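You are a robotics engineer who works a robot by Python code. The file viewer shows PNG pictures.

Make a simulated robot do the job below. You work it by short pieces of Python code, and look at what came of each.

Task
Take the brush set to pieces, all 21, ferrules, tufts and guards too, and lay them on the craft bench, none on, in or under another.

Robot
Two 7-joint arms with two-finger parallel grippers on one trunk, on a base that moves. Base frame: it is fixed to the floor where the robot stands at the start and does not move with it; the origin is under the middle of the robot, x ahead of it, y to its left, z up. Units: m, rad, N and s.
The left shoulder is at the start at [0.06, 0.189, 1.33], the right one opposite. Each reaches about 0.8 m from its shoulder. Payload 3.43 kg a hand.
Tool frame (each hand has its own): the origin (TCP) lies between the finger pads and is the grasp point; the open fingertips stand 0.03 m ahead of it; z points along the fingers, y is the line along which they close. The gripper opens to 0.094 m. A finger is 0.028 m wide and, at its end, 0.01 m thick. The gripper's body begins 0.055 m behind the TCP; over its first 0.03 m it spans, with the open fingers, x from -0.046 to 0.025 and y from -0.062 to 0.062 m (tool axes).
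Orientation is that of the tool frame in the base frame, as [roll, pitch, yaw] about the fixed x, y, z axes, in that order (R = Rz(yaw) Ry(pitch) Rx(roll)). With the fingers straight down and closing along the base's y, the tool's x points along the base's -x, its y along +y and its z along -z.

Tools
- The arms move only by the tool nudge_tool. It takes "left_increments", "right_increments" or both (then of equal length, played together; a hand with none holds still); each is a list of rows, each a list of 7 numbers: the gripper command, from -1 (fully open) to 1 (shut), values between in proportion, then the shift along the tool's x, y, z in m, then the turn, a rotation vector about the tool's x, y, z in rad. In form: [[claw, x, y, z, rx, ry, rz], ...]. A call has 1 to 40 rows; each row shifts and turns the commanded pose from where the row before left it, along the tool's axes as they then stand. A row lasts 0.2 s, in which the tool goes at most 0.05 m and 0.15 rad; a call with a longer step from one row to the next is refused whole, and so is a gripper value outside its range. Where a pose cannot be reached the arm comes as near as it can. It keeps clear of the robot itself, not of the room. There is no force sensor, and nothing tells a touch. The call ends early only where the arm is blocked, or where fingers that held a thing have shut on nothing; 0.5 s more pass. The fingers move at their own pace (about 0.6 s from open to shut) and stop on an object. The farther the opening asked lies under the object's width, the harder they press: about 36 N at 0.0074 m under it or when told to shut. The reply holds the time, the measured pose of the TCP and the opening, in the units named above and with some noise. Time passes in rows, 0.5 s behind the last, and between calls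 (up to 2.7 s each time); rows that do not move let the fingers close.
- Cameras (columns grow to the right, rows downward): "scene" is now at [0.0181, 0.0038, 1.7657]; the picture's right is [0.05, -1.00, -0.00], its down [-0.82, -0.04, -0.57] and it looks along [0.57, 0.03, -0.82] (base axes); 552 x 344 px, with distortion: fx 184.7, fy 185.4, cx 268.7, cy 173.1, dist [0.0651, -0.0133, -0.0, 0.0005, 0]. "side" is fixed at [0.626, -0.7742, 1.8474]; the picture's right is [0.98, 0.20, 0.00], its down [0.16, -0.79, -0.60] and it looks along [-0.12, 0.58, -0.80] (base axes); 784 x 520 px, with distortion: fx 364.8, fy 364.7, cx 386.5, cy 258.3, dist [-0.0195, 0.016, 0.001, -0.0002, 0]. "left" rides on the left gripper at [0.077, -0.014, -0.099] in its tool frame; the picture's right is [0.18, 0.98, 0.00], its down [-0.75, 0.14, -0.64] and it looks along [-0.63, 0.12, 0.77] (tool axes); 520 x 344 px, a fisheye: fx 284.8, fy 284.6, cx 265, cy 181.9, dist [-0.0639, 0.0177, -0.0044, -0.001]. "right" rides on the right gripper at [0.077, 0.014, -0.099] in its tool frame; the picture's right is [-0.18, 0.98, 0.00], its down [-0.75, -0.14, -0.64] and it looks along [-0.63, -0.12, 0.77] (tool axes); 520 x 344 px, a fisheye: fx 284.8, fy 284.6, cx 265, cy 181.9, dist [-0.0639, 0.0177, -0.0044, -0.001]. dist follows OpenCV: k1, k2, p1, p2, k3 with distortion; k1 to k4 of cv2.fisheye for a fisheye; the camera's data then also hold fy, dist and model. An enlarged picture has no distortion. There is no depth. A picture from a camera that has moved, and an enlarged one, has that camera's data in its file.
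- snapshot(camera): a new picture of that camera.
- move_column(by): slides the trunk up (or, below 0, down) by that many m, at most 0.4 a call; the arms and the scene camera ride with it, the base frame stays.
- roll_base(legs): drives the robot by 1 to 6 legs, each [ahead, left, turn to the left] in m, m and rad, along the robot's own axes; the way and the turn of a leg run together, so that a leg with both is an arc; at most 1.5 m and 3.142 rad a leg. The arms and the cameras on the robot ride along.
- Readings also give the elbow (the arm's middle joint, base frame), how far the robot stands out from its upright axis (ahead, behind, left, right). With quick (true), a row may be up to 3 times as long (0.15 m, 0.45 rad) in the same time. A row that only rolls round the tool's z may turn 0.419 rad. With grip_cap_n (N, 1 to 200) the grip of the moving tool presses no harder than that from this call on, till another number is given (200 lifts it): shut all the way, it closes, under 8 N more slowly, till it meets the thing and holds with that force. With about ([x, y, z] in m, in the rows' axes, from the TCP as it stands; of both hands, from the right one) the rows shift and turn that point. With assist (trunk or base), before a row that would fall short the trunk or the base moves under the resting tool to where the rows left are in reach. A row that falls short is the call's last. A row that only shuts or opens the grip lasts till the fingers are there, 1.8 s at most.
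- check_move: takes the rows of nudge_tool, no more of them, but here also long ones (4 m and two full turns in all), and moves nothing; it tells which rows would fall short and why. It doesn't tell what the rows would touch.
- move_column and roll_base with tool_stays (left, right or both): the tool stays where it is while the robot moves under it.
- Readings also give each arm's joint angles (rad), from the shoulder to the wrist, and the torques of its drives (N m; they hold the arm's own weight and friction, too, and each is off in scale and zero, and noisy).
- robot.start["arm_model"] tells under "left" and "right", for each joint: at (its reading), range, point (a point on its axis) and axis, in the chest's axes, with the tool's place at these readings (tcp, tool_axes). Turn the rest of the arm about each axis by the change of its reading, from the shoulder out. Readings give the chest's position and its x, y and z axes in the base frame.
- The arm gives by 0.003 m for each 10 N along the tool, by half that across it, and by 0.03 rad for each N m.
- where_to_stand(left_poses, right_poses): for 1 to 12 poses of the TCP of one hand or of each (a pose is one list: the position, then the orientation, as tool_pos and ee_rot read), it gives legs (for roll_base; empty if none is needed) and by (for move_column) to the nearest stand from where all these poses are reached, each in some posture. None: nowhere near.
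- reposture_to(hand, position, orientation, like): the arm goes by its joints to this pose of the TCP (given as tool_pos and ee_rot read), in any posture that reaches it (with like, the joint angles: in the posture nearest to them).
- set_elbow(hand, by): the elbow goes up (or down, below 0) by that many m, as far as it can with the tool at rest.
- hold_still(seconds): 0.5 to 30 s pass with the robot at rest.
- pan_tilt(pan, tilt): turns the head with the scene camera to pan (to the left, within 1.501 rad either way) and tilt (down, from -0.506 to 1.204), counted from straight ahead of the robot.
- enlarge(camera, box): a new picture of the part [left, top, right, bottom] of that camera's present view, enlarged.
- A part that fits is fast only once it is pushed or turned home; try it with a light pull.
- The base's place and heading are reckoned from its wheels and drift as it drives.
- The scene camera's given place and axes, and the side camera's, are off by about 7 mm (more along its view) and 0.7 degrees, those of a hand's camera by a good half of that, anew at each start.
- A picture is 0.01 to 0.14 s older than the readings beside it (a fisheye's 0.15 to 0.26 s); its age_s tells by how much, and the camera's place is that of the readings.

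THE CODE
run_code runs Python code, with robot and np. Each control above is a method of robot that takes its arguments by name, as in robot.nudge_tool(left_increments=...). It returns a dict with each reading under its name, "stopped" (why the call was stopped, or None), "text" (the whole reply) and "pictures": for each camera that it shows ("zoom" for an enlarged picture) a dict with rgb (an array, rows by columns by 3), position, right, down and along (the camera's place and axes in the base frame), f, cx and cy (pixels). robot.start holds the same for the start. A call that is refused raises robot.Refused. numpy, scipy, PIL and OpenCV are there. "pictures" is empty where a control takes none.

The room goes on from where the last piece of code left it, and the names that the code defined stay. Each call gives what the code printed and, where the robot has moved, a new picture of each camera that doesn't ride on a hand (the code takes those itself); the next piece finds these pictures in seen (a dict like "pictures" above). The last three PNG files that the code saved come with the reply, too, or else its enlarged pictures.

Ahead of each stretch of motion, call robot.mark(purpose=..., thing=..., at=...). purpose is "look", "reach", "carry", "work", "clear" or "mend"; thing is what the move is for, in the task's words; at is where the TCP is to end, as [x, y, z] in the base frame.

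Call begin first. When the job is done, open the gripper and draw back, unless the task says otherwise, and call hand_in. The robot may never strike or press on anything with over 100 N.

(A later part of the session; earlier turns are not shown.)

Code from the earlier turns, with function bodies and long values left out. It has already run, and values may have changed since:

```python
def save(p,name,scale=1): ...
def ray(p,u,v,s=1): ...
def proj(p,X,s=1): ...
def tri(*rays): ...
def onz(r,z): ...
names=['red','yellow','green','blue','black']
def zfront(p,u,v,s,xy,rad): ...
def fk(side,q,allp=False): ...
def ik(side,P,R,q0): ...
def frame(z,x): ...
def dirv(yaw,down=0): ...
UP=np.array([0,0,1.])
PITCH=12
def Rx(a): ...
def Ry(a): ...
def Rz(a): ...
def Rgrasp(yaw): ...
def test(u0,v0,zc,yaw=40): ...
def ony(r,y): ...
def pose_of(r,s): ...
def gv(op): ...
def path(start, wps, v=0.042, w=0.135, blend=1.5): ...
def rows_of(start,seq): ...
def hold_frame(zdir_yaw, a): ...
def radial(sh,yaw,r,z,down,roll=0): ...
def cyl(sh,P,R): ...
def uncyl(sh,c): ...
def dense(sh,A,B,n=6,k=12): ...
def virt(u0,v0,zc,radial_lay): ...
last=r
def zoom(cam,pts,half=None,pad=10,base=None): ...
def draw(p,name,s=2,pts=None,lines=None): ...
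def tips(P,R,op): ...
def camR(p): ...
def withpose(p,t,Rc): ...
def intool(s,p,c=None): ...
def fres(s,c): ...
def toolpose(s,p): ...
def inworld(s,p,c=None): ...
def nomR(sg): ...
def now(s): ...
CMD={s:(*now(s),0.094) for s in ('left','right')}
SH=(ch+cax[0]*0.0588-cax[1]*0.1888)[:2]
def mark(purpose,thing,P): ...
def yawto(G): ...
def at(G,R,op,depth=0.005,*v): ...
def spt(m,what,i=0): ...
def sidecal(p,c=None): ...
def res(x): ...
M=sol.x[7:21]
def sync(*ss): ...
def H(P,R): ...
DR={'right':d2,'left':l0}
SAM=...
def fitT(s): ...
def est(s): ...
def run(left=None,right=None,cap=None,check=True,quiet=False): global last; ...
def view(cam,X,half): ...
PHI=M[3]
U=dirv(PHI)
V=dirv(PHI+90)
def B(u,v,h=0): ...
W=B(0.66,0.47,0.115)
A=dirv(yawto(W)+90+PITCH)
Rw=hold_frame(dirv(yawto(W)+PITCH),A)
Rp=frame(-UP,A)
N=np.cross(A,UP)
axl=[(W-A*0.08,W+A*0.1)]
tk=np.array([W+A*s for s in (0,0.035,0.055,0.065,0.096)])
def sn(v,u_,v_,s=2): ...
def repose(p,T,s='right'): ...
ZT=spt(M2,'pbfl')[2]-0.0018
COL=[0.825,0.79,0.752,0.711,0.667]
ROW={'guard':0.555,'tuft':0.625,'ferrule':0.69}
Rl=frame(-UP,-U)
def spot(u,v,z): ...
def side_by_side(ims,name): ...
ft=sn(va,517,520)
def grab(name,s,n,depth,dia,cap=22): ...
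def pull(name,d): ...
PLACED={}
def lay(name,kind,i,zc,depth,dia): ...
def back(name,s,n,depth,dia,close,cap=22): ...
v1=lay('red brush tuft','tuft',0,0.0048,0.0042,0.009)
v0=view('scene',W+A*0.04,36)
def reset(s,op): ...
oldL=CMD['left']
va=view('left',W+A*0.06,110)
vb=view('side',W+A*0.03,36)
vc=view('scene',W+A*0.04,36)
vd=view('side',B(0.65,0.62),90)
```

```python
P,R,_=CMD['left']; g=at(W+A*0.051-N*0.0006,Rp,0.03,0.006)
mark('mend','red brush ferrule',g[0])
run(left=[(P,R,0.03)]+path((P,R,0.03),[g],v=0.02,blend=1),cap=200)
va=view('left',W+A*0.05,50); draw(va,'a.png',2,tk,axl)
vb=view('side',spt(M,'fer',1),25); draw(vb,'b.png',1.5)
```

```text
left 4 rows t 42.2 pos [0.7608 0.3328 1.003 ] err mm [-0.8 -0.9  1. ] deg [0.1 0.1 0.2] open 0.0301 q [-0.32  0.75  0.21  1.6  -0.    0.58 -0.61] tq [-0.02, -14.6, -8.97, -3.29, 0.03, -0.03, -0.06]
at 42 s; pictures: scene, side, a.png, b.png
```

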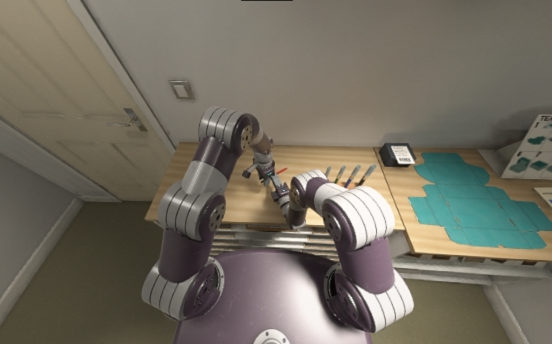

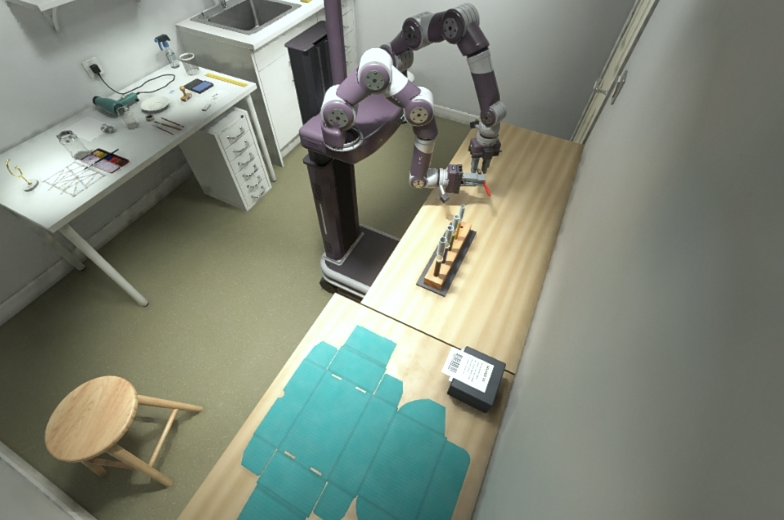

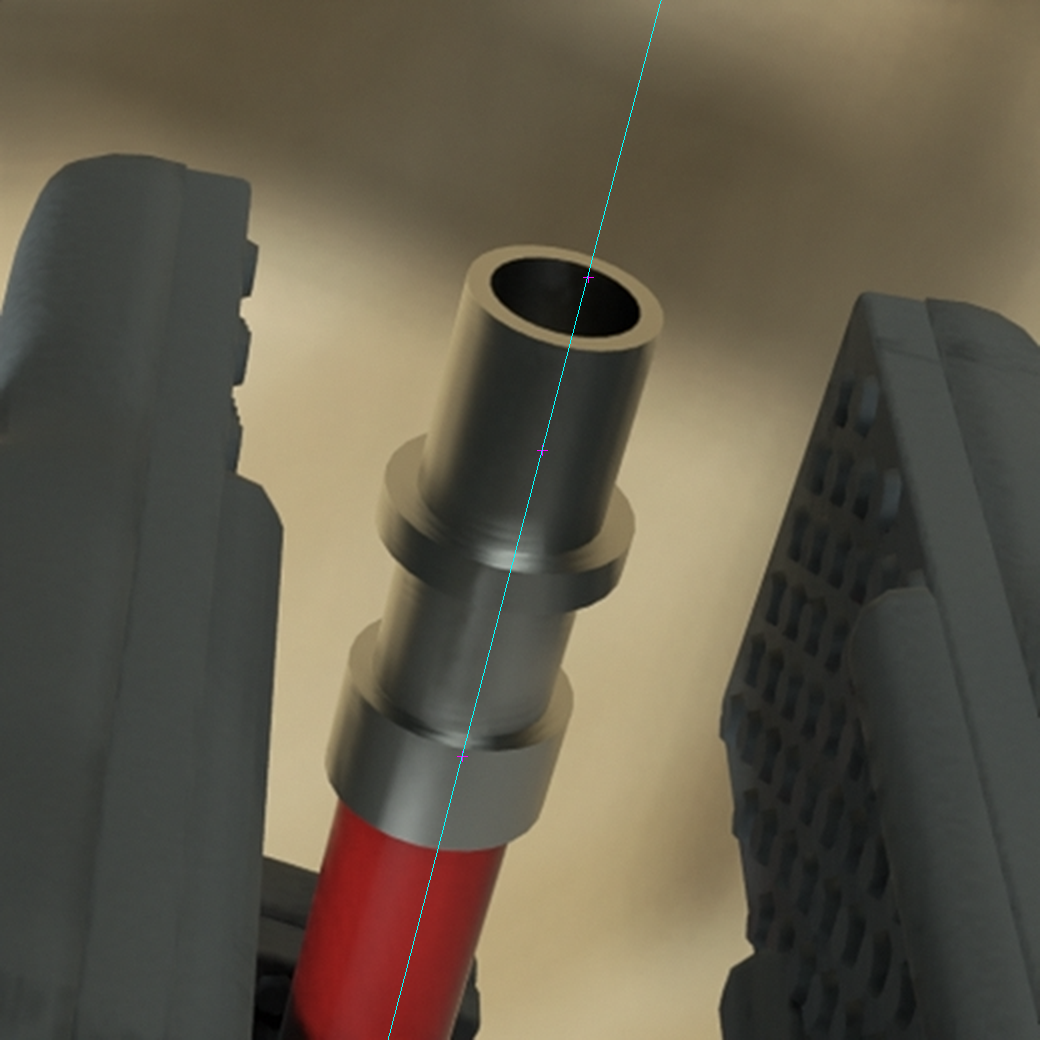

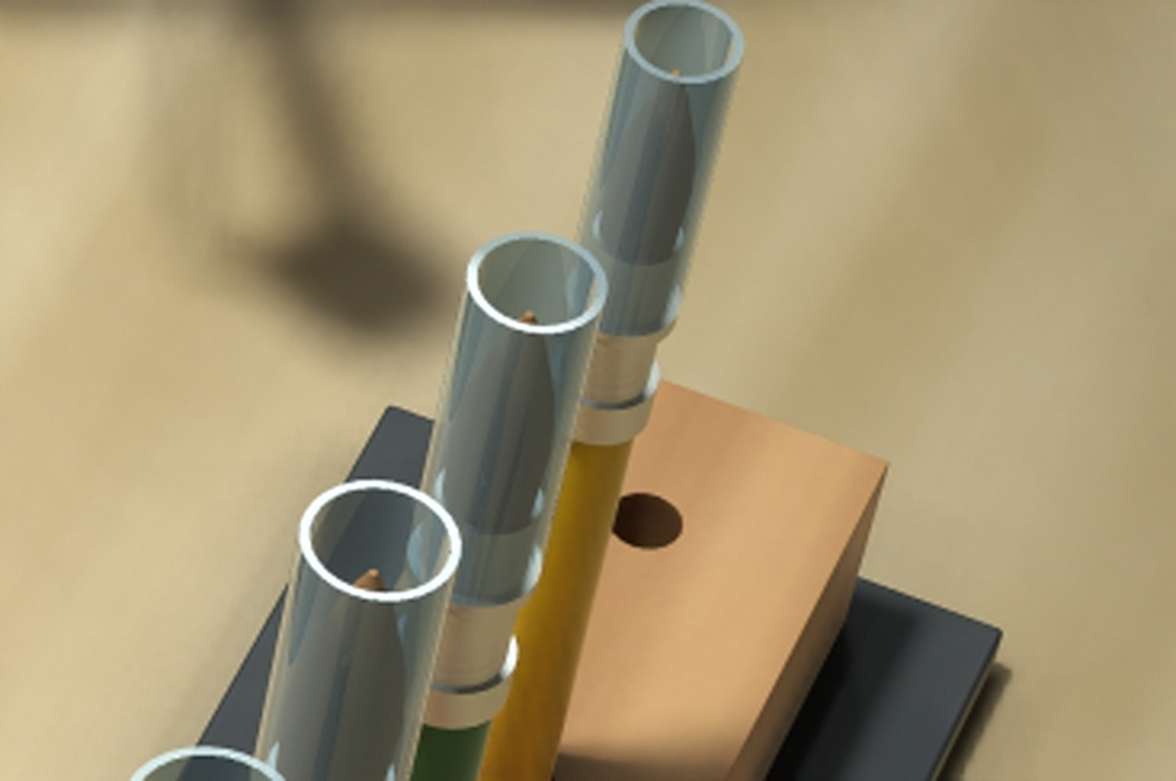

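```python
print(sn(va,565,298),sn(va,507,501),sn(va,445,778))
P,R,_=CMD['left']; P=P-A*0.002
mark('mend','red brush ferrule',P); run(left=[(P,R,0.025),(P,R,0.0)]); t0=np.array(last['right_joint torques']); print('R',t0)
P,R,_=CMD['left']
mark('work','red brush ferrule',P+A*0.006); run(left=path(CMD['left'],[(P+A*0.006,R,0.0)],v=0.003,blend=0.5)); print('R',np.array(last['right_joint torques'])-t0,last['right_opening'],(now('right')[0]-CMD['right'][0])@A)
vb=view('side',W+A*0.03,36); vc=view('scene',W+A*0.04,36); va=view('left',W+A*0.05,50)
side_by_side([draw(va,None,1.3),draw(vb,None,1.3)],'a.png'); side_by_side([draw(v0,None,1.5),draw(vc,None,1.5)],'b.png')
```

```text
[ 0.0637 -0.0008] [ 0.0517 -0.0011] [ 0.0333 -0.0006]
left 2 rows t 42.9 pos [0.7611 0.3305 1.0035] err mm [0.6 1.9 0.6] deg [ 0.  0. -0.] open 0.0123 q [-0.32  0.76  0.21  1.59 -0.    0.58 -0.62] tq [-1.22, -14.35, -9.76, -4.05, 0.25, -0.21, 0.05]
R [ -1.21 -12.56  -6.47  -1.51  -0.43  -1.12   0.01]
left 3 rows t 43.9 pos [0.7592 0.3368 1.0037] err mm [ 2.2 -2.7 -0.3] deg [-0.4 -0.2  0.1] open 0.0123 q [-0.32  0.75  0.22  1.61  0.    0.56 -0.63] tq [1.63, -13.14, -7.49, -1.21, -0.52, 0.93, 0.04]
R [ 4.1  -0.01  0.27  0.09  1.7  -0.06  0.09] 0.0087 0.0006882942667116729
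at 44 s; pictures: scene, side, a.png, b.png
```

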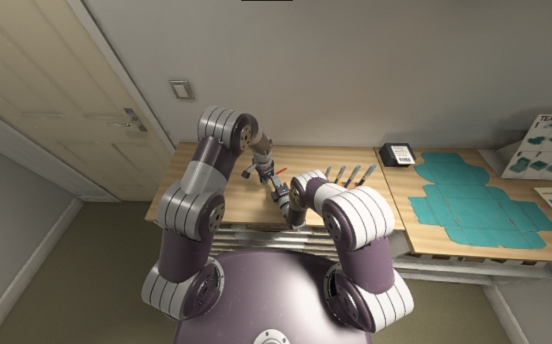

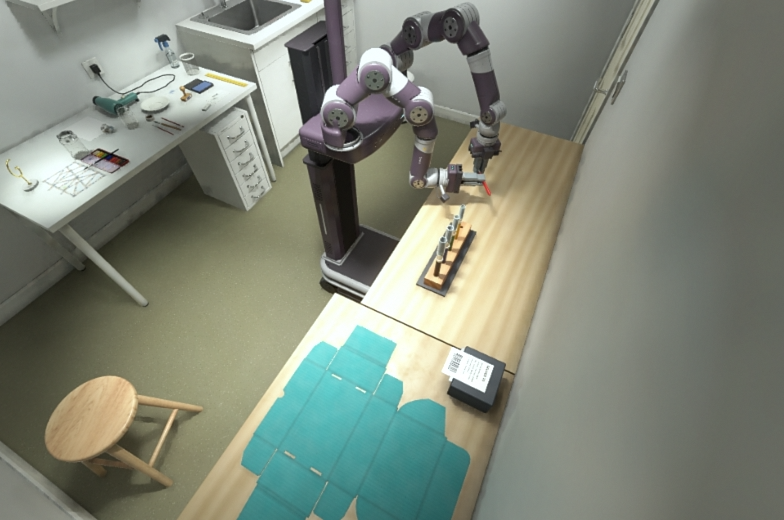

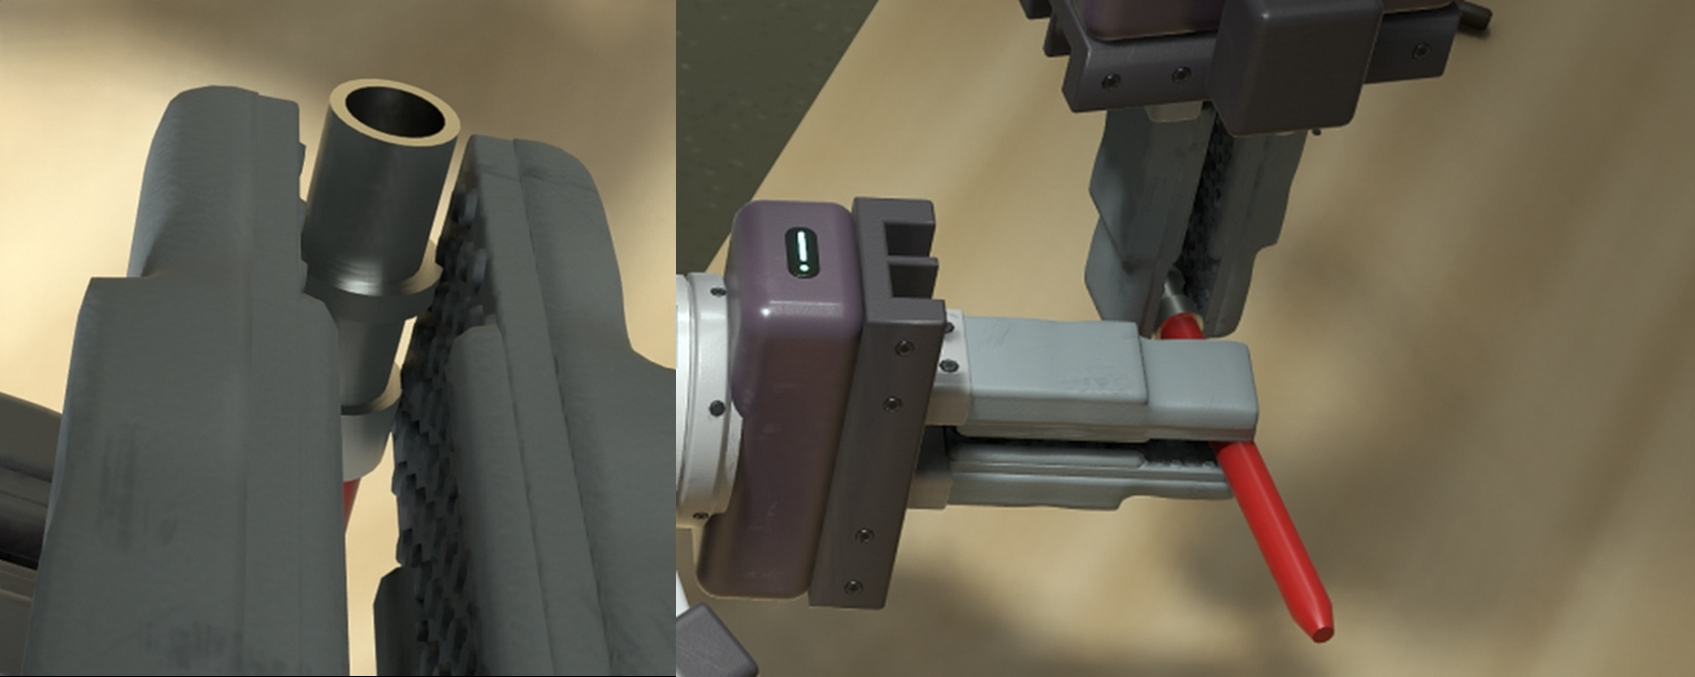

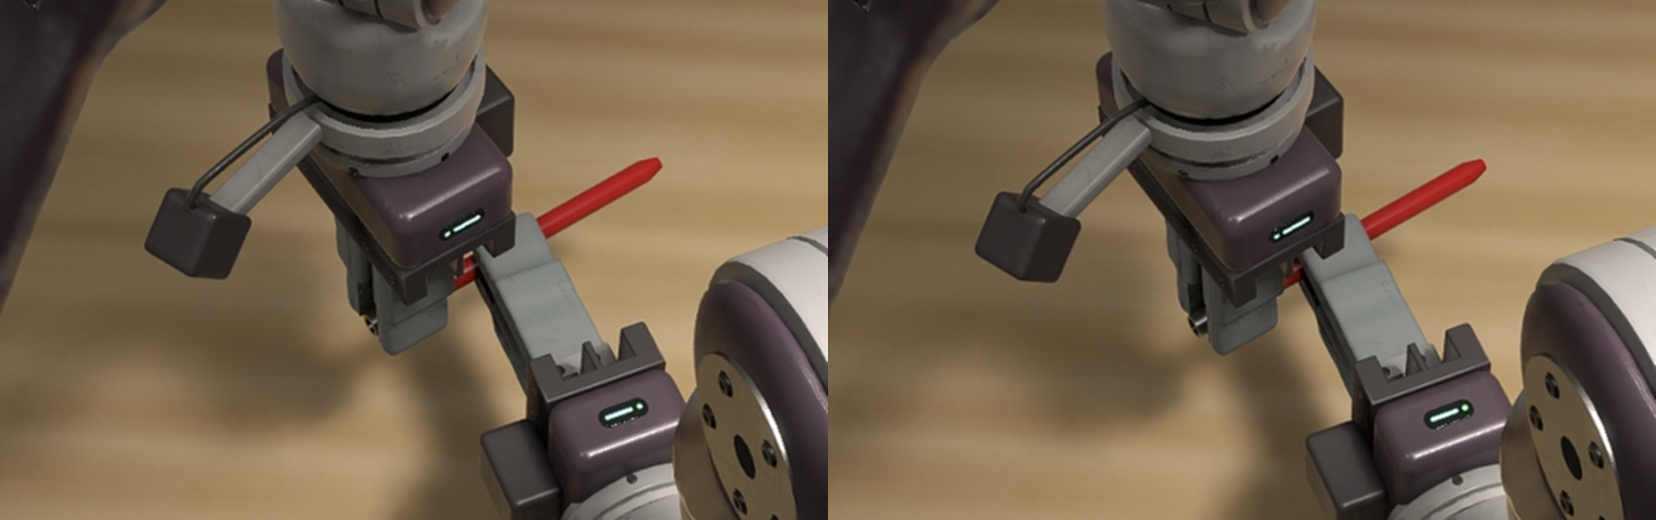

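```python
for s in SAM: SAM[s]=SAM[s][:-4]; est(s)
def runl(**k):
    n={s:len(SAM[s]) for s in SAM}; run(**k)
    for s in SAM: SAM[s]=SAM[s][:n[s]]; est(s)
def force(): t=last['right_joint torques']; return round(t[0]/0.48,1),round((t[4]+0.04)/0.225,1)
va0=va
P,R,_=CMD['left']
mark('work','red brush ferrule',P+A*0.006); runl(left=path(CMD['left'],[(P+A*0.006,R,0.0)],v=0.003,blend=0.5)); print(force(),last['right_opening'])
def tipview(half=50): P,R,_=CMD['left']; return view('left',P+R@[-0.005,0,0.024],half)
vb=view('side',W+A*0.03,36); va=tipview()
side_by_side([draw(va0,None,1),draw(va,None,1),draw(vb,None,1)],'a.png')
```

```text
left 3 rows t 44.8 pos [0.7569 0.3418 1.0035] err mm [ 0.4 -0.1  0.2] deg [ 0.  -0.   0.1] open 0.0123 q [-0.31  0.73  0.23  1.63  0.    0.55 -0.63] tq [-0.4, -13.16, -9.35, -3.89, -0.09, 0.06, 0.03]
(-1.0, 0.4) 0.0087
at 45 s; pictures: scene, side, a.png
```

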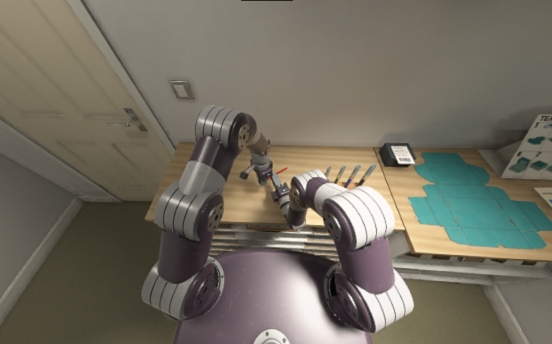

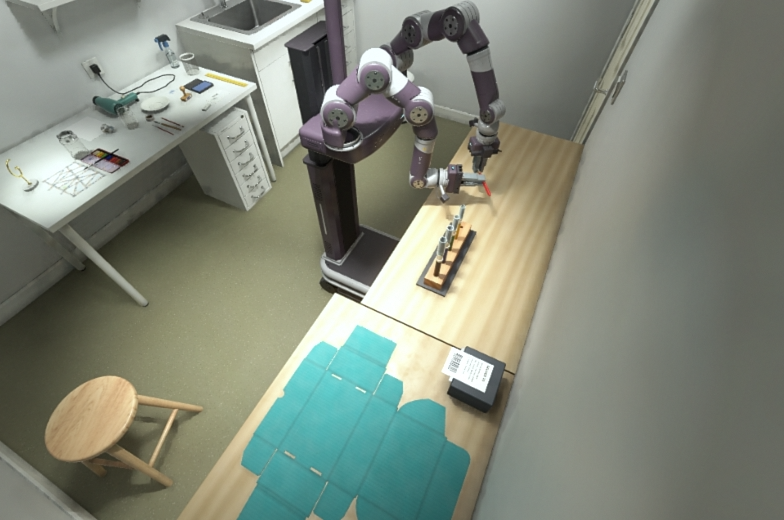

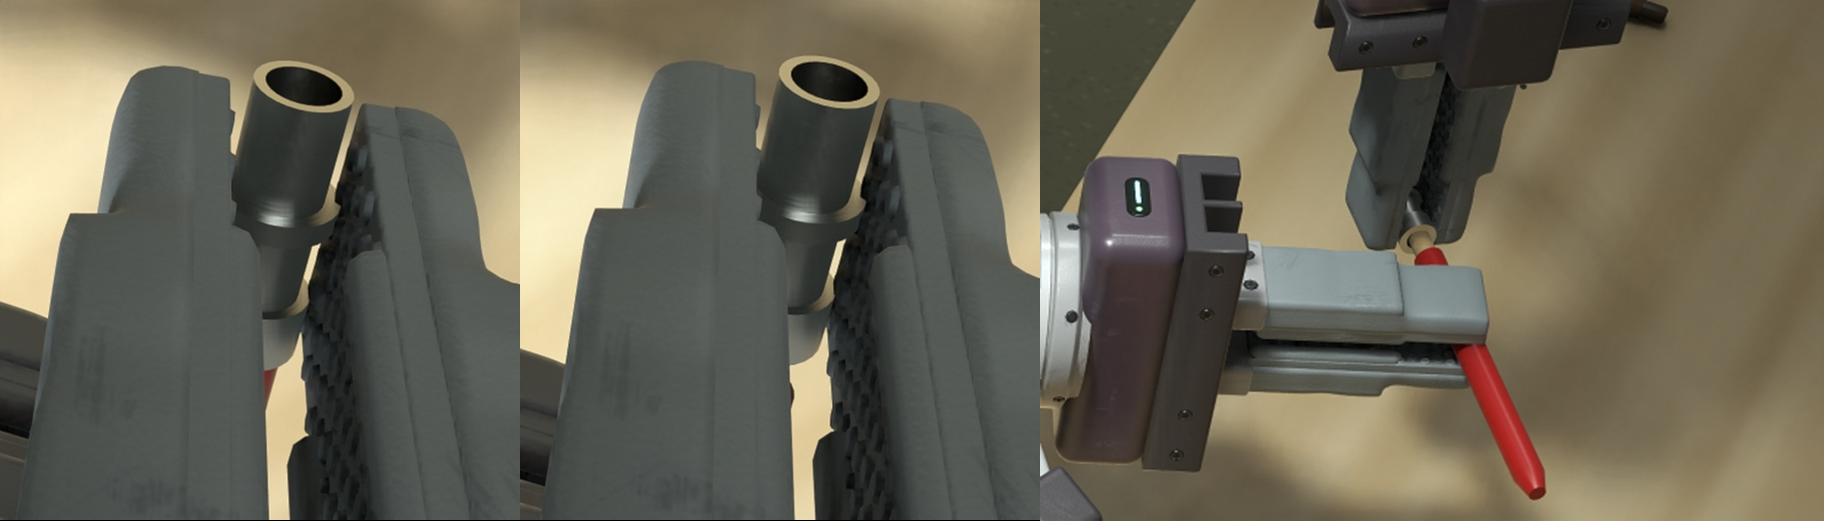

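```python
def lay(name,kind,i,zc,depth,dia,pre=0):
    L=spot(ROW[kind],COL[i],ZT+zc); P,R,_=CMD['left']
    wp=([(P+A*pre,R,0,0.015)] if pre else [])+[at(L+UP*0.035,Rl,0,depth),at(L,Rl,0,depth,0.014)]
    seq=path(CMD['left'],wp)
    mark('carry',name,seq[-1][0]); run(left=seq)
    P,R,_=CMD['left']; mark('clear',name,P); run(left=[(P,R,dia+0.010)],quiet=True)
    PLACED[name]=L
    return view('left',L,80)
v1=lay('red brush ferrule','ferrule',0,0.0068,0.006,0.013,pre=0.022)
HV=[0.545,0.506,0.465,0.422,0.377]
def handle_path(i,dia,depth):
    zc=max(dia/2,depth*0.978+0.0029+0.0004)
    L=spot(0.605,HV[i],ZT+zc); R1=hold_frame(-UP,dirv(yawto(L))); R2=hold_frame(-UP,U)
    k1=at(L+UP*0.05,R1,0.0,depth)
    return L,path(CMD['right'],dense(SH,CMD['right'],k1,12)+[at(L+UP*0.02,R2,0.0,depth),at(L,R2,0.0,depth,0.012)],blend=1.0)
Lh,rs=handle_path(0,0.009,0.005)
WAIT=at(B(0.60,0.72,0.15),frame(-UP,dirv(PHI+160)),0.03)
P,R,o=CMD['left']; ls=path(CMD['left'],[(P+UP*0.04,R,o,0.03),WAIT],v=0.025)
at_t=np.array([-np.cos(np.radians(PITCH)),0,-np.sin(np.radians(PITCH))])
print(len(rs),'lowest ends',[round(min((p+r@(np.array([0,0,0.025])+at_t*s))[2] for s in(-0.082,0.048))-ZT,3) for p,r,_ in rs])
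print(robot.check_move(right_increments=rows_of(CMD['right'],rs),left_increments=rows_of(CMD['left'],ls+[ls[-1]]*(len(rs)-len(ls))))['text'])
draw(v1,'a.png',1.2)
```

```text
left 13 rows t 48.4 pos [0.9033 0.6193 0.8932] err mm [ 1.  -1.3 -0.4] deg [0.1 0.2 0.1] open 0.0123 q [ 0.35  1.23  0.14  1.09 -0.    0.67 -0.35] tq [-0.52, -16.78, -10.04, -4.15, -0.02, 0.14, -0.01]
25 lowest ends [np.float64(0.11), np.float64(0.097), np.float64(0.085), np.float64(0.073), np.float64(0.062), np.float64(0.053), np.float64(0.044), np.float64(0.038), np.float64(0.033), np.float64(0.03), np.float64(0.028), np.float64(0.028), np.float64(0.03), np.float64(0.034), np.float64(0.039), np.float64(0.044), np.float64(0.051), np.float64(0.056), np.float64(0.052), np.float64(0.046), np.float64(0.039), np.float64(0.033), np.float64(0.025), np.float64(0.014), np.float64(0.008)]
every row is in reach
at 49 s; pictures: scene, side, a.png
```

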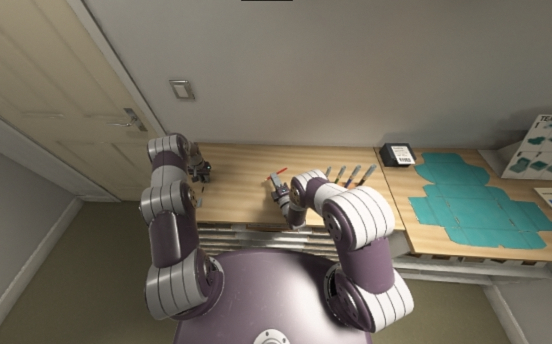

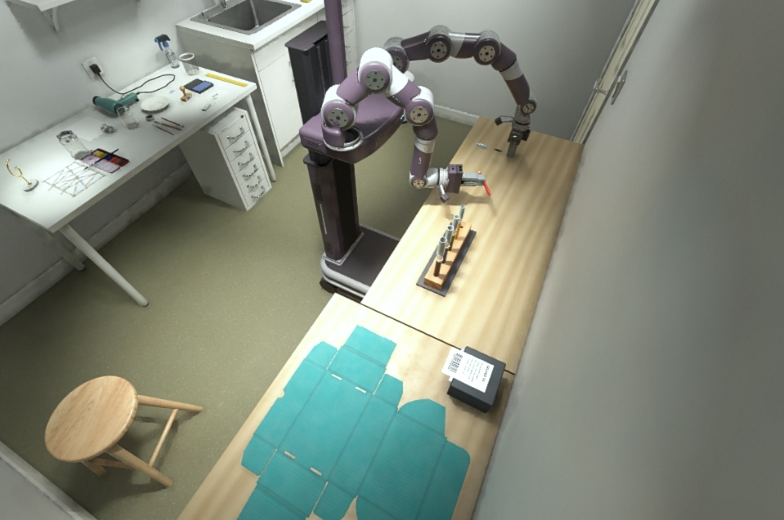

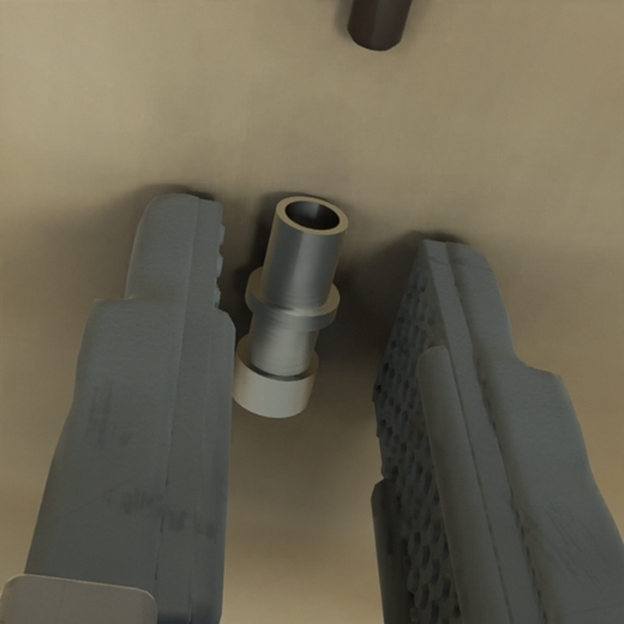

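```python
def boxpts(x,y,z,n=4): return np.array([[a,b,c] for a in np.linspace(*x,n) for b in np.linspace(*y,n+2) for c in np.linspace(*z,n)])
BODY=np.vstack([boxpts((-0.027,0.027),(-0.058,0.058),(-0.105,-0.055)),boxpts((-0.048,-0.025),(-0.02,0.02),(-0.105,-0.065)),boxpts((0.065,0.10),(-0.005,0.035),(-0.135,-0.10)),boxpts((-0.042,0.042),(-0.045,0.045),(-0.24,-0.105),6)])
def clear(seq,standing,held=None):
    m={'bench':9,'block':9,'brush':9}
    for p,r,o in seq:
        X=BODY@r.T+p
        if held: X=np.vstack([X,(np.array([0,0,0.025])+np.outer(np.linspace(*held,20),at_t))@r.T+p])
        u=(X-B(0,0))@U; v=(X-B(0,0))@V; h=X[:,2]-ZT
        if (u>0.475).any(): m['bench']=min(m['bench'],h[u>0.475].min())
        m['block']=min(m['block'],np.sqrt(np.maximum(abs(u-0.658)-0.028,0)**2+np.maximum(abs(v-0.18)-0.139,0)**2+np.maximum(h-0.045,0)**2).min())
        for i in standing: m['brush']=min(m['brush'],(np.sqrt((u-0.658)**2+(v-0.291+0.0555*i)**2+np.maximum(h-0.185-0.0072*i,0)**2)-0.011).min())
    return {k:round(float(x),3) for k,x in m.items()}
def handle_path(i,dia,depth):
    zc=max(dia/2,depth*0.978+0.0029+0.0004)
    L=spot(0.605,HV[i],ZT+zc); R1=hold_frame(-UP,dirv(yawto(L))); R2=hold_frame(-UP,U)
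    k1=at(L+UP*0.07,R1,0.0,depth)
    return L,path(CMD['right'],dense(SH,CMD['right'],k1,12)+[at(L+UP*0.024,R2,0.0,depth,0.025),at(L,R2,0.0,depth,0.012)],blend=1.0,w=0.145)
Lh,rs=handle_path(0,0.009,0.005); print(clear(rs[:-4],[1,2,3,4],(-0.082,0.048)))
mark('carry','red brush handle',rs[-1][0]); run(right=rs,left=ls)
v1=view('right',Lh,110)
P,R,_=CMD['right']; mark('clear','red brush handle',P); run(right=[(P,R,0.018)]); PLACED['red brush handle']=Lh
v2=view('right',Lh,110); vb=view('side',B(0.62,0.66),70)
side_by_side([draw(v1,None,1.2),draw(v2,None,1.2)],'a.png'); draw(vb,'b.png',1.5,list(PLACED.values()))
```

```text
{'bench': 0.04, 'block': 0.06, 'brush': 0.107}
left 24 rows t 55.4 pos [0.7885 0.5423 1.039 ] err mm [-1.   0.8  0.5] deg [ 0.1 -0.2 -0.1] open 0.0289 q [ 0.18  0.52  0.32  1.76 -0.    0.53 -0.54] tq [-0.43, -12.17, -8.78, -3.26, -0.02, 0.02, 0.0]
right 24 rows t 55.4 pos [0.7514 0.3709 0.8951] err mm [ 0.2 -0.1 -0.5] deg [-0.3 -0.4  0.4] open 0.0087 q [-0.56  1.32  0.02  1.12  0.14  0.85  0.46] tq [0.01, -18.05, -9.51, -3.37, 0.07, 0.32, 0.02]
right 1 rows t 56.0 pos [0.7515 0.3709 0.895 ] err mm [-0.1 -0.4 -0.1] deg [-0.4 -0.3  0.4] open 0.0177 q [-0.56  1.32  0.02  1.12  0.14  0.86  0.46] tq [-0.05, -17.48, -9.58, -3.43, 0.07, 0.33, 0.03]
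at 56 s; pictures: scene, side, a.png, b.png
```

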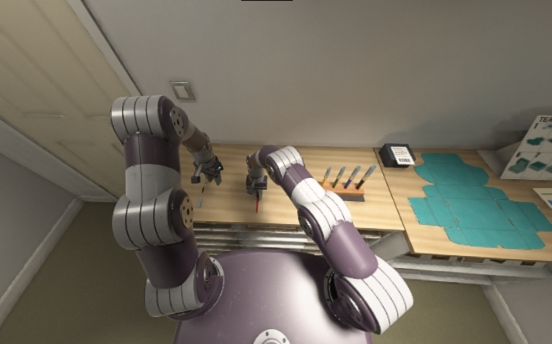

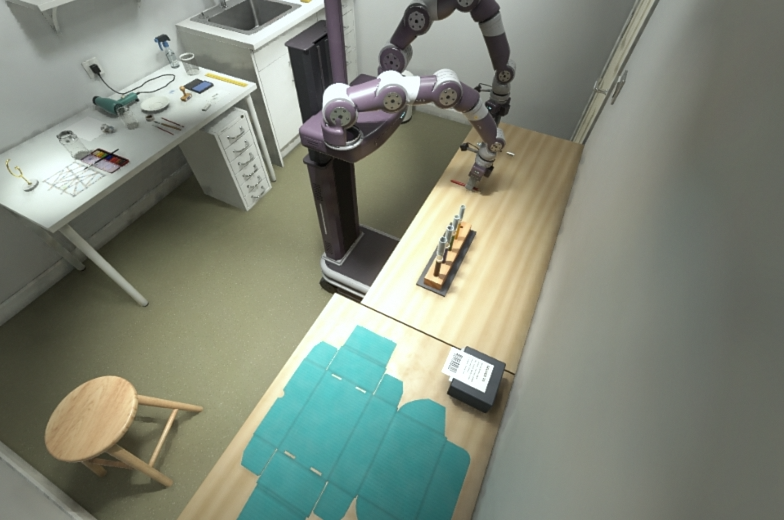

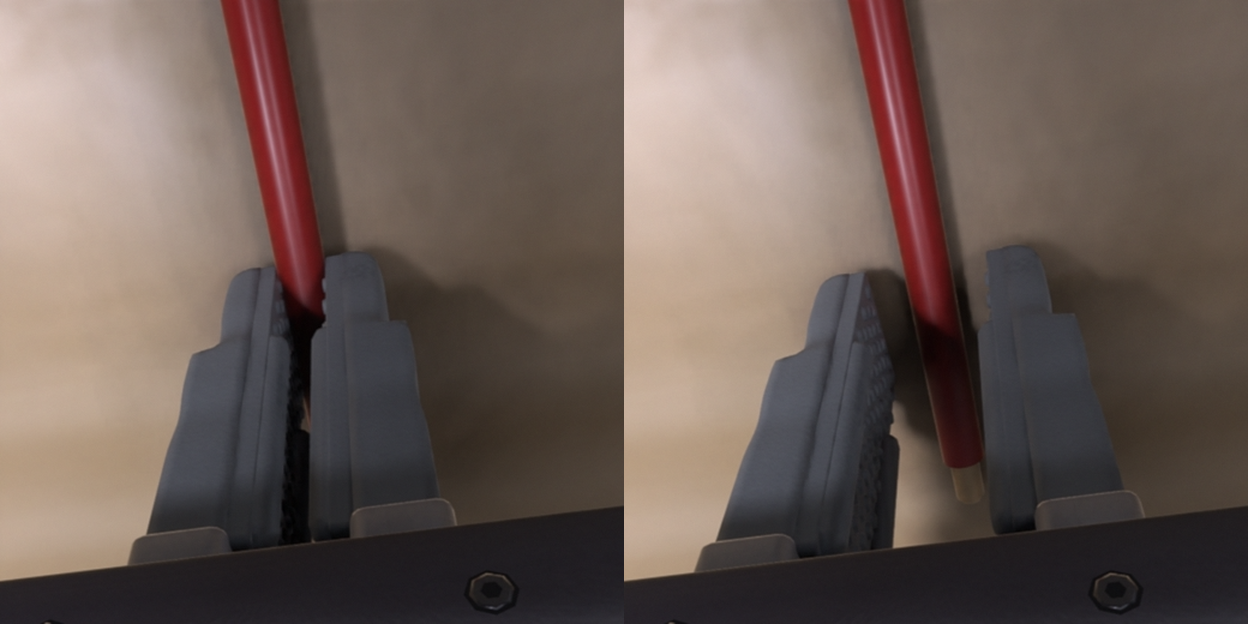

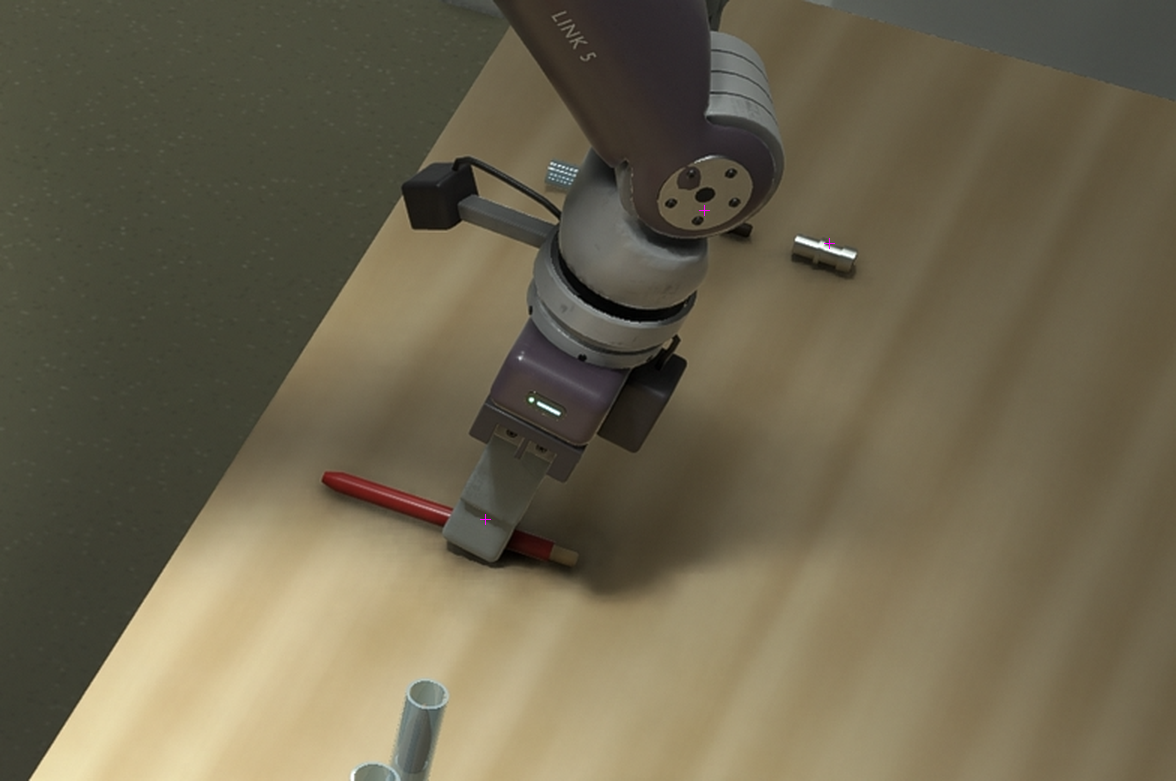

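```python
HD=[0.005,0.0055,0.006,0.006,0.006]
def Gi(i): return np.array([0.7308,0.1126,0.950])-dirv(90-15.45)*0.0555*i
def fetch(i,go=True):
    G=Gi(i); Rg=Rgrasp(yawto(G)); op=0.03+0.001*i; P,R,o=CMD['right']
    L=PLACED[names[i-1]+' brush handle']; R1=hold_frame(-UP,dirv(yawto(L)))
    k1=at(L+UP*0.055-dirv(yawto(L))*0.02,R1,o)
    pre=at(G-0.04*Rg[:,2]+UP*0.008,Rg,op,HD[i])
    seq=path(CMD['right'],[(P+UP*0.025,R,o,0.025),k1]+dense(SH,k1,pre,12)+[at(G,Rg,op,HD[i],0.02)],blend=1.0,w=0.145)
    c=clear(seq,range(i,5)); print(len(seq),c,clear(seq[:-6],range(i,5)))
    assert c['brush']>0.015 and c['block']>0.012 and c['bench']>0.01
    if not go: return seq
    mark('reach',names[i]+' brush handle',seq[-1][0]); run(right=seq)
    ax=[(G-UP*0.043,G+UP*0.11)]
    va=view('right',G,90); vb=view('side',G,30)
    side_by_side([draw(va,None,1.4,tips(*CMD['right'][:2],op),ax),draw(vb,None,1.4,tips(*CMD['right'][:2],op),ax)],'a.png')
    return va,vb
va,vb=fetch(1)
```

```text
21 {'bench': 0.016, 'block': 0.059, 'brush': 0.053} {'bench': 0.081, 'block': 0.095, 'brush': 0.053}
right 21 rows t 61.2 pos [0.6935 0.0673 0.9551] err mm [ 2.1 -1.   0. ] deg [-0.2 -0.2  0.5] open 0.0306 q [ 0.09  1.    0.77  1.72 -0.01 -1.72 -0.01] tq [-0.26, -12.79, -5.2, 0.42, 0.01, -1.09, 0.06]
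at 61 s; pictures: scene, side, a.png
```

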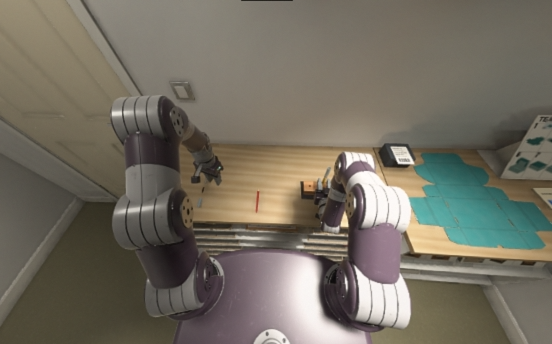

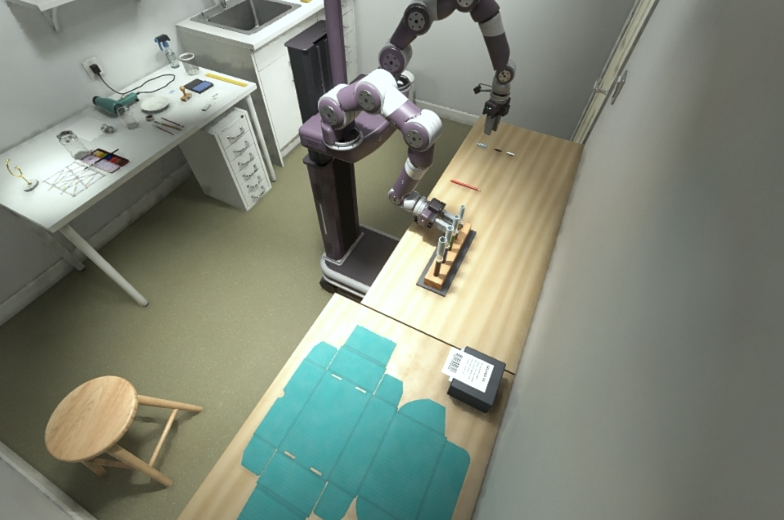

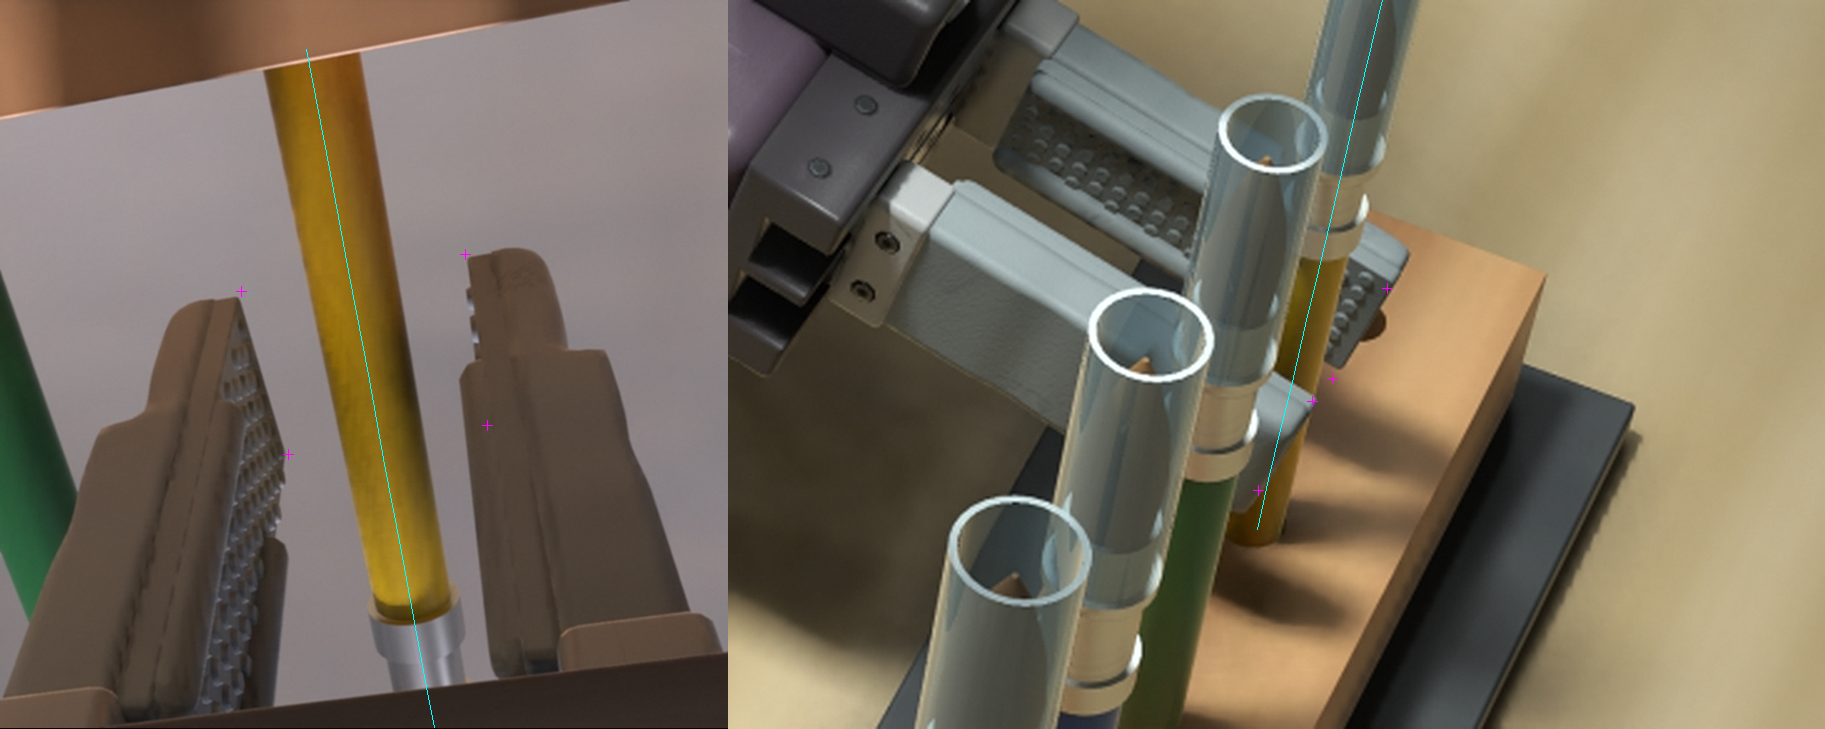

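```python
def look(s,half=100,name='a.png'):
    va=view('left',W+A*s,half); vb=view('side',W+A*0.05,36)
    tk=np.array([W+A*x for x in np.arange(0.03,0.131,0.01)])
    side_by_side([draw(va,None,2,tk),draw(vb,None,0.9)],name); return va
def take(i,dP=np.zeros(3)):
    P,R,_=CMD['right']; P=P+dP
    mark('reach',names[i]+' brush handle',P); run(right=[(P,R,0.0)],quiet=True); print('opening',last['right_opening'])
    assert abs(last['right_opening']-(0.009+0.002*i))<0.002
    work=at(W,Rw,0.0,HD[i]); P,R,_=CMD['right']; up=(P+UP*0.058,R,0.0,0.02)
    rs=path(CMD['right'],[(P+UP*0.01,R,0.0,0.008),up]+dense(SH,up,work,6),blend=1.0,w=0.145)
    c=clear(rs[4:],range(i+1,5),(-0.082,0.098+0.0072*i)); print(c); assert c['brush']>0.02 and c['block']>0.01
    hov=at(W+A*(0.082+0.0055*i)+UP*(0.03+0.001*i),Rp,0.03+0.002*i,0.005)
    ls=path(CMD['left'],[hov],v=0.03); ls=[CMD['left']]*(len(rs)+1-len(ls))+ls
    mark('carry',names[i]+' brush',work[0]); run(right=rs,left=ls)
    return look(0.07+0.004*i)
va=take(1)
```

```text
opening 0.0103
{'bench': 0.049, 'block': 0.016, 'brush': 0.05}
left 18 rows t 66.7 pos [0.7484 0.3672 1.035 ] err mm [0.6 0.8 0.1] deg [-0.1 -0.1 -0.1] open 0.032 q [-0.27  0.58  0.31  1.68 -0.    0.57 -0.67] tq [-0.2, -12.84, -9.05, -3.37, 0.0, 0.03, -0.04]
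right 18 rows t 66.7 pos [0.7551 0.2816 0.979 ] err mm [ 0.2 -1.9  0.5] deg [ 0.1 -0.4  0.3] open 0.0103 q [-0.42  1.08  0.72  1.58 -0.01 -1.82 -1.57] tq [-0.03, -13.42, -6.0, -0.53, -0.03, -1.1, 0.01]
at 67 s; pictures: scene, side, a.png
```

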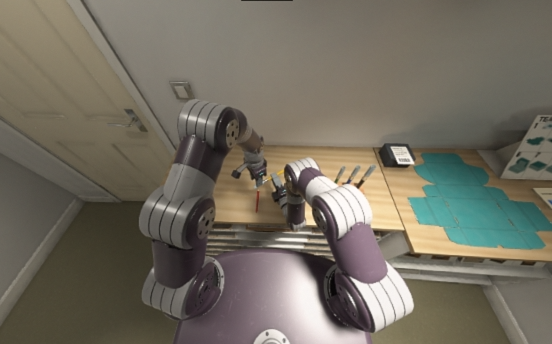

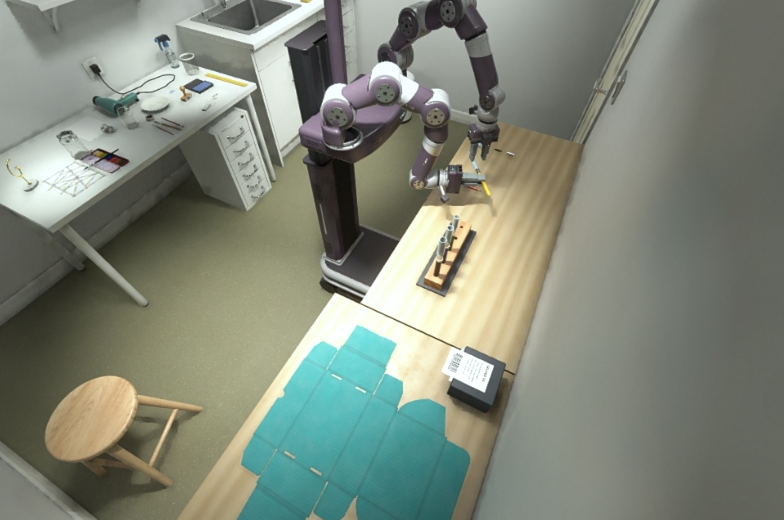

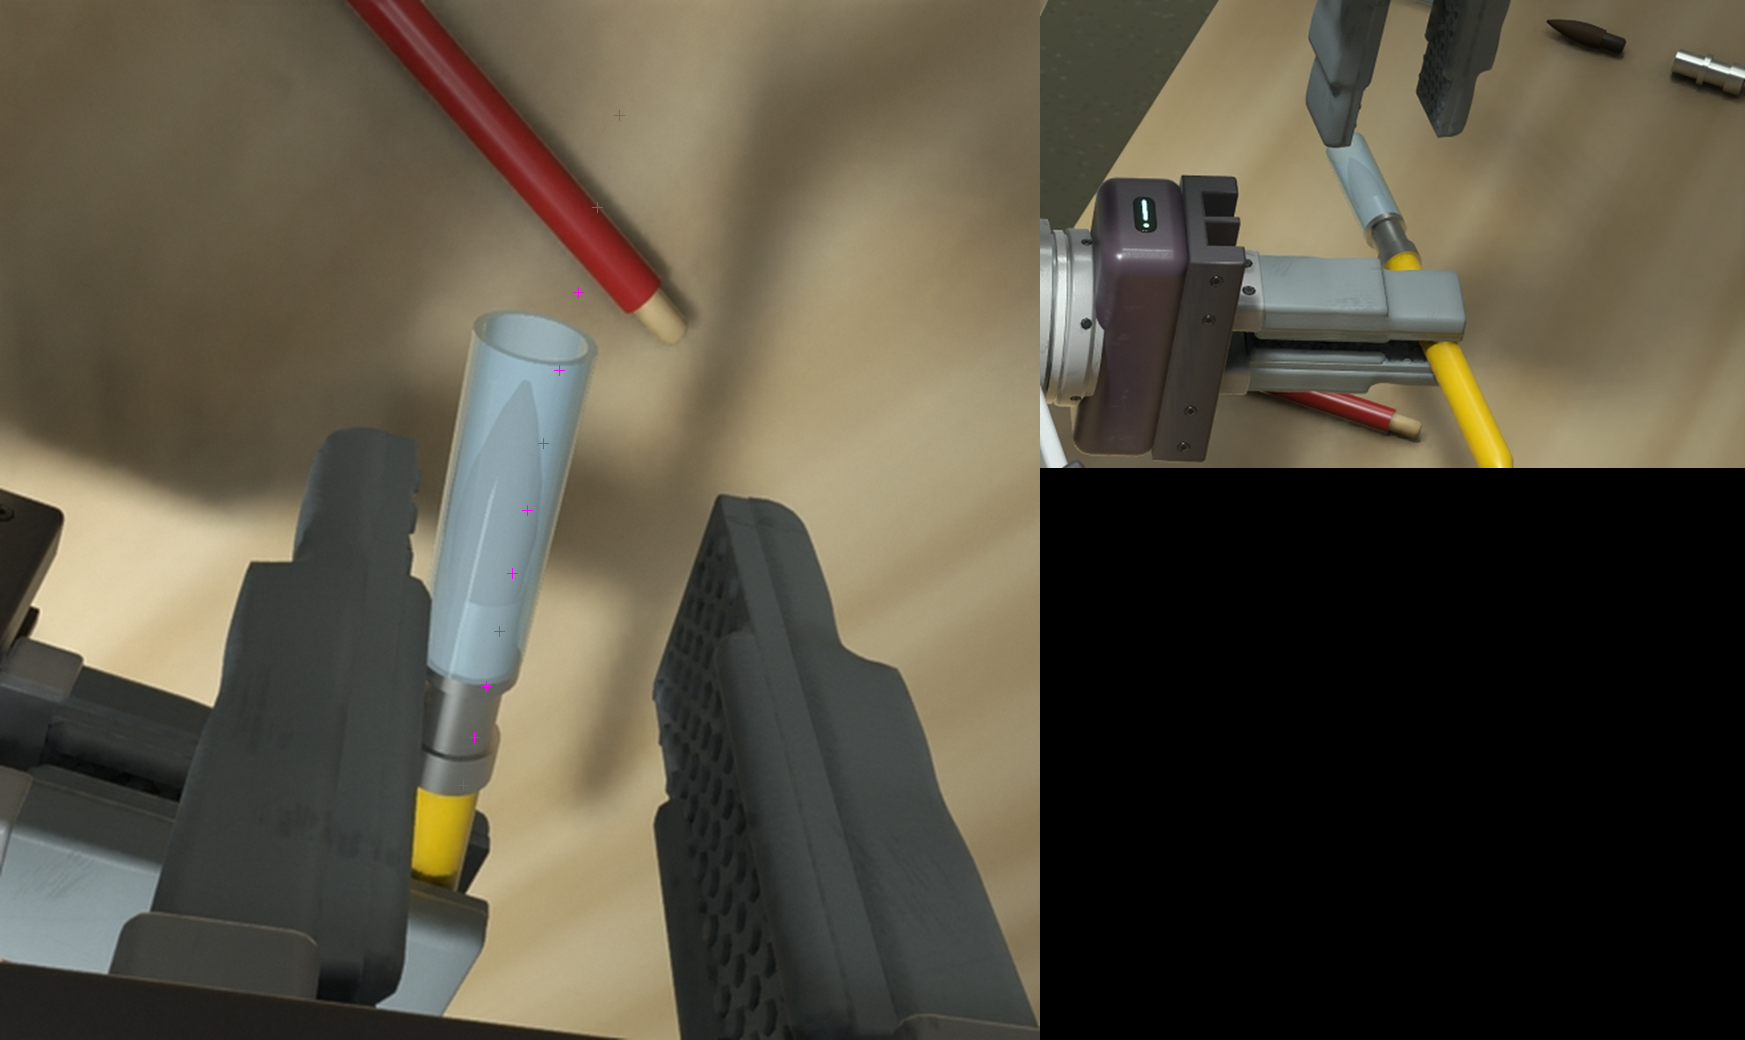

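```python
def measure(va,top,ftop,fbot):
    global gt,ft,fb,nat
    gt,ft,fb=sn(va,*top),sn(va,*ftop),sn(va,*fbot); print('guard top',gt,'ferrule top',ft,'bottom',fb)
    c=np.polyfit([gt[0],ft[0],fb[0]],[gt[1],ft[1],fb[1]],1); nat=lambda s:float(np.polyval(c,s))+0.0002
def pull(name,d,slow=0.004):
    P,R,_=CMD['left']; wp=[(P+A*0.015,R,0.0,slow)]+([(P+A*d,R,0.0,0.016)] if d>0.016 else [])
    mark('work',name,wp[-1][0]); runl(left=path(CMD['left'],wp,blend=1)); print('right opening',last['right_opening'],'force',force())
def checkpic(name='a.png'):
    va=tipview(80); vb=view('side',W+A*0.06,38)
    side_by_side([draw(va,None,1.2),draw(vb,None,1.2)],name)
def guard(i):
    nm=names[i]+' brush guard'; s=max(gt[0]-0.02,ft[0]+0.016); dia=0.013+0.002*i
    grab(nm,s,nat(s),dia/2-0.0015,dia,cap=28); pull(nm,0.048+0.0042*i); checkpic()
measure(va,(535,338),(492,592),(452,772)); guard(1)
```

```text
guard top [ 0.1035 -0.0039] ferrule top [ 0.0664 -0.0022] bottom [ 0.0324 -0.0022]
left 4 rows t 69.2 pos [0.747  0.3625 1.003 ] err mm [ 0.3  0.2 -0.4] deg [-0.1 -0.1 -0.1] open 0.0148 q [-0.28  0.64  0.34  1.65  0.    0.5  -0.66] tq [0.06, -13.82, -9.39, -3.5, -0.09, -0.18, 0.01]
left 8 rows t 71.2 pos [0.7286 0.4113 1.003 ] err mm [0.1 0.6 0.6] deg [-0.   0.   0.1] open 0.0148 q [-0.19  0.54  0.4   1.79 -0.    0.4  -0.75] tq [-0.44, -11.55, -8.77, -2.83, -0.1, 0.09, 0.02]
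right opening 0.0103 force (-0.4, 0.1)
at 71 s; pictures: scene, side, a.png
```

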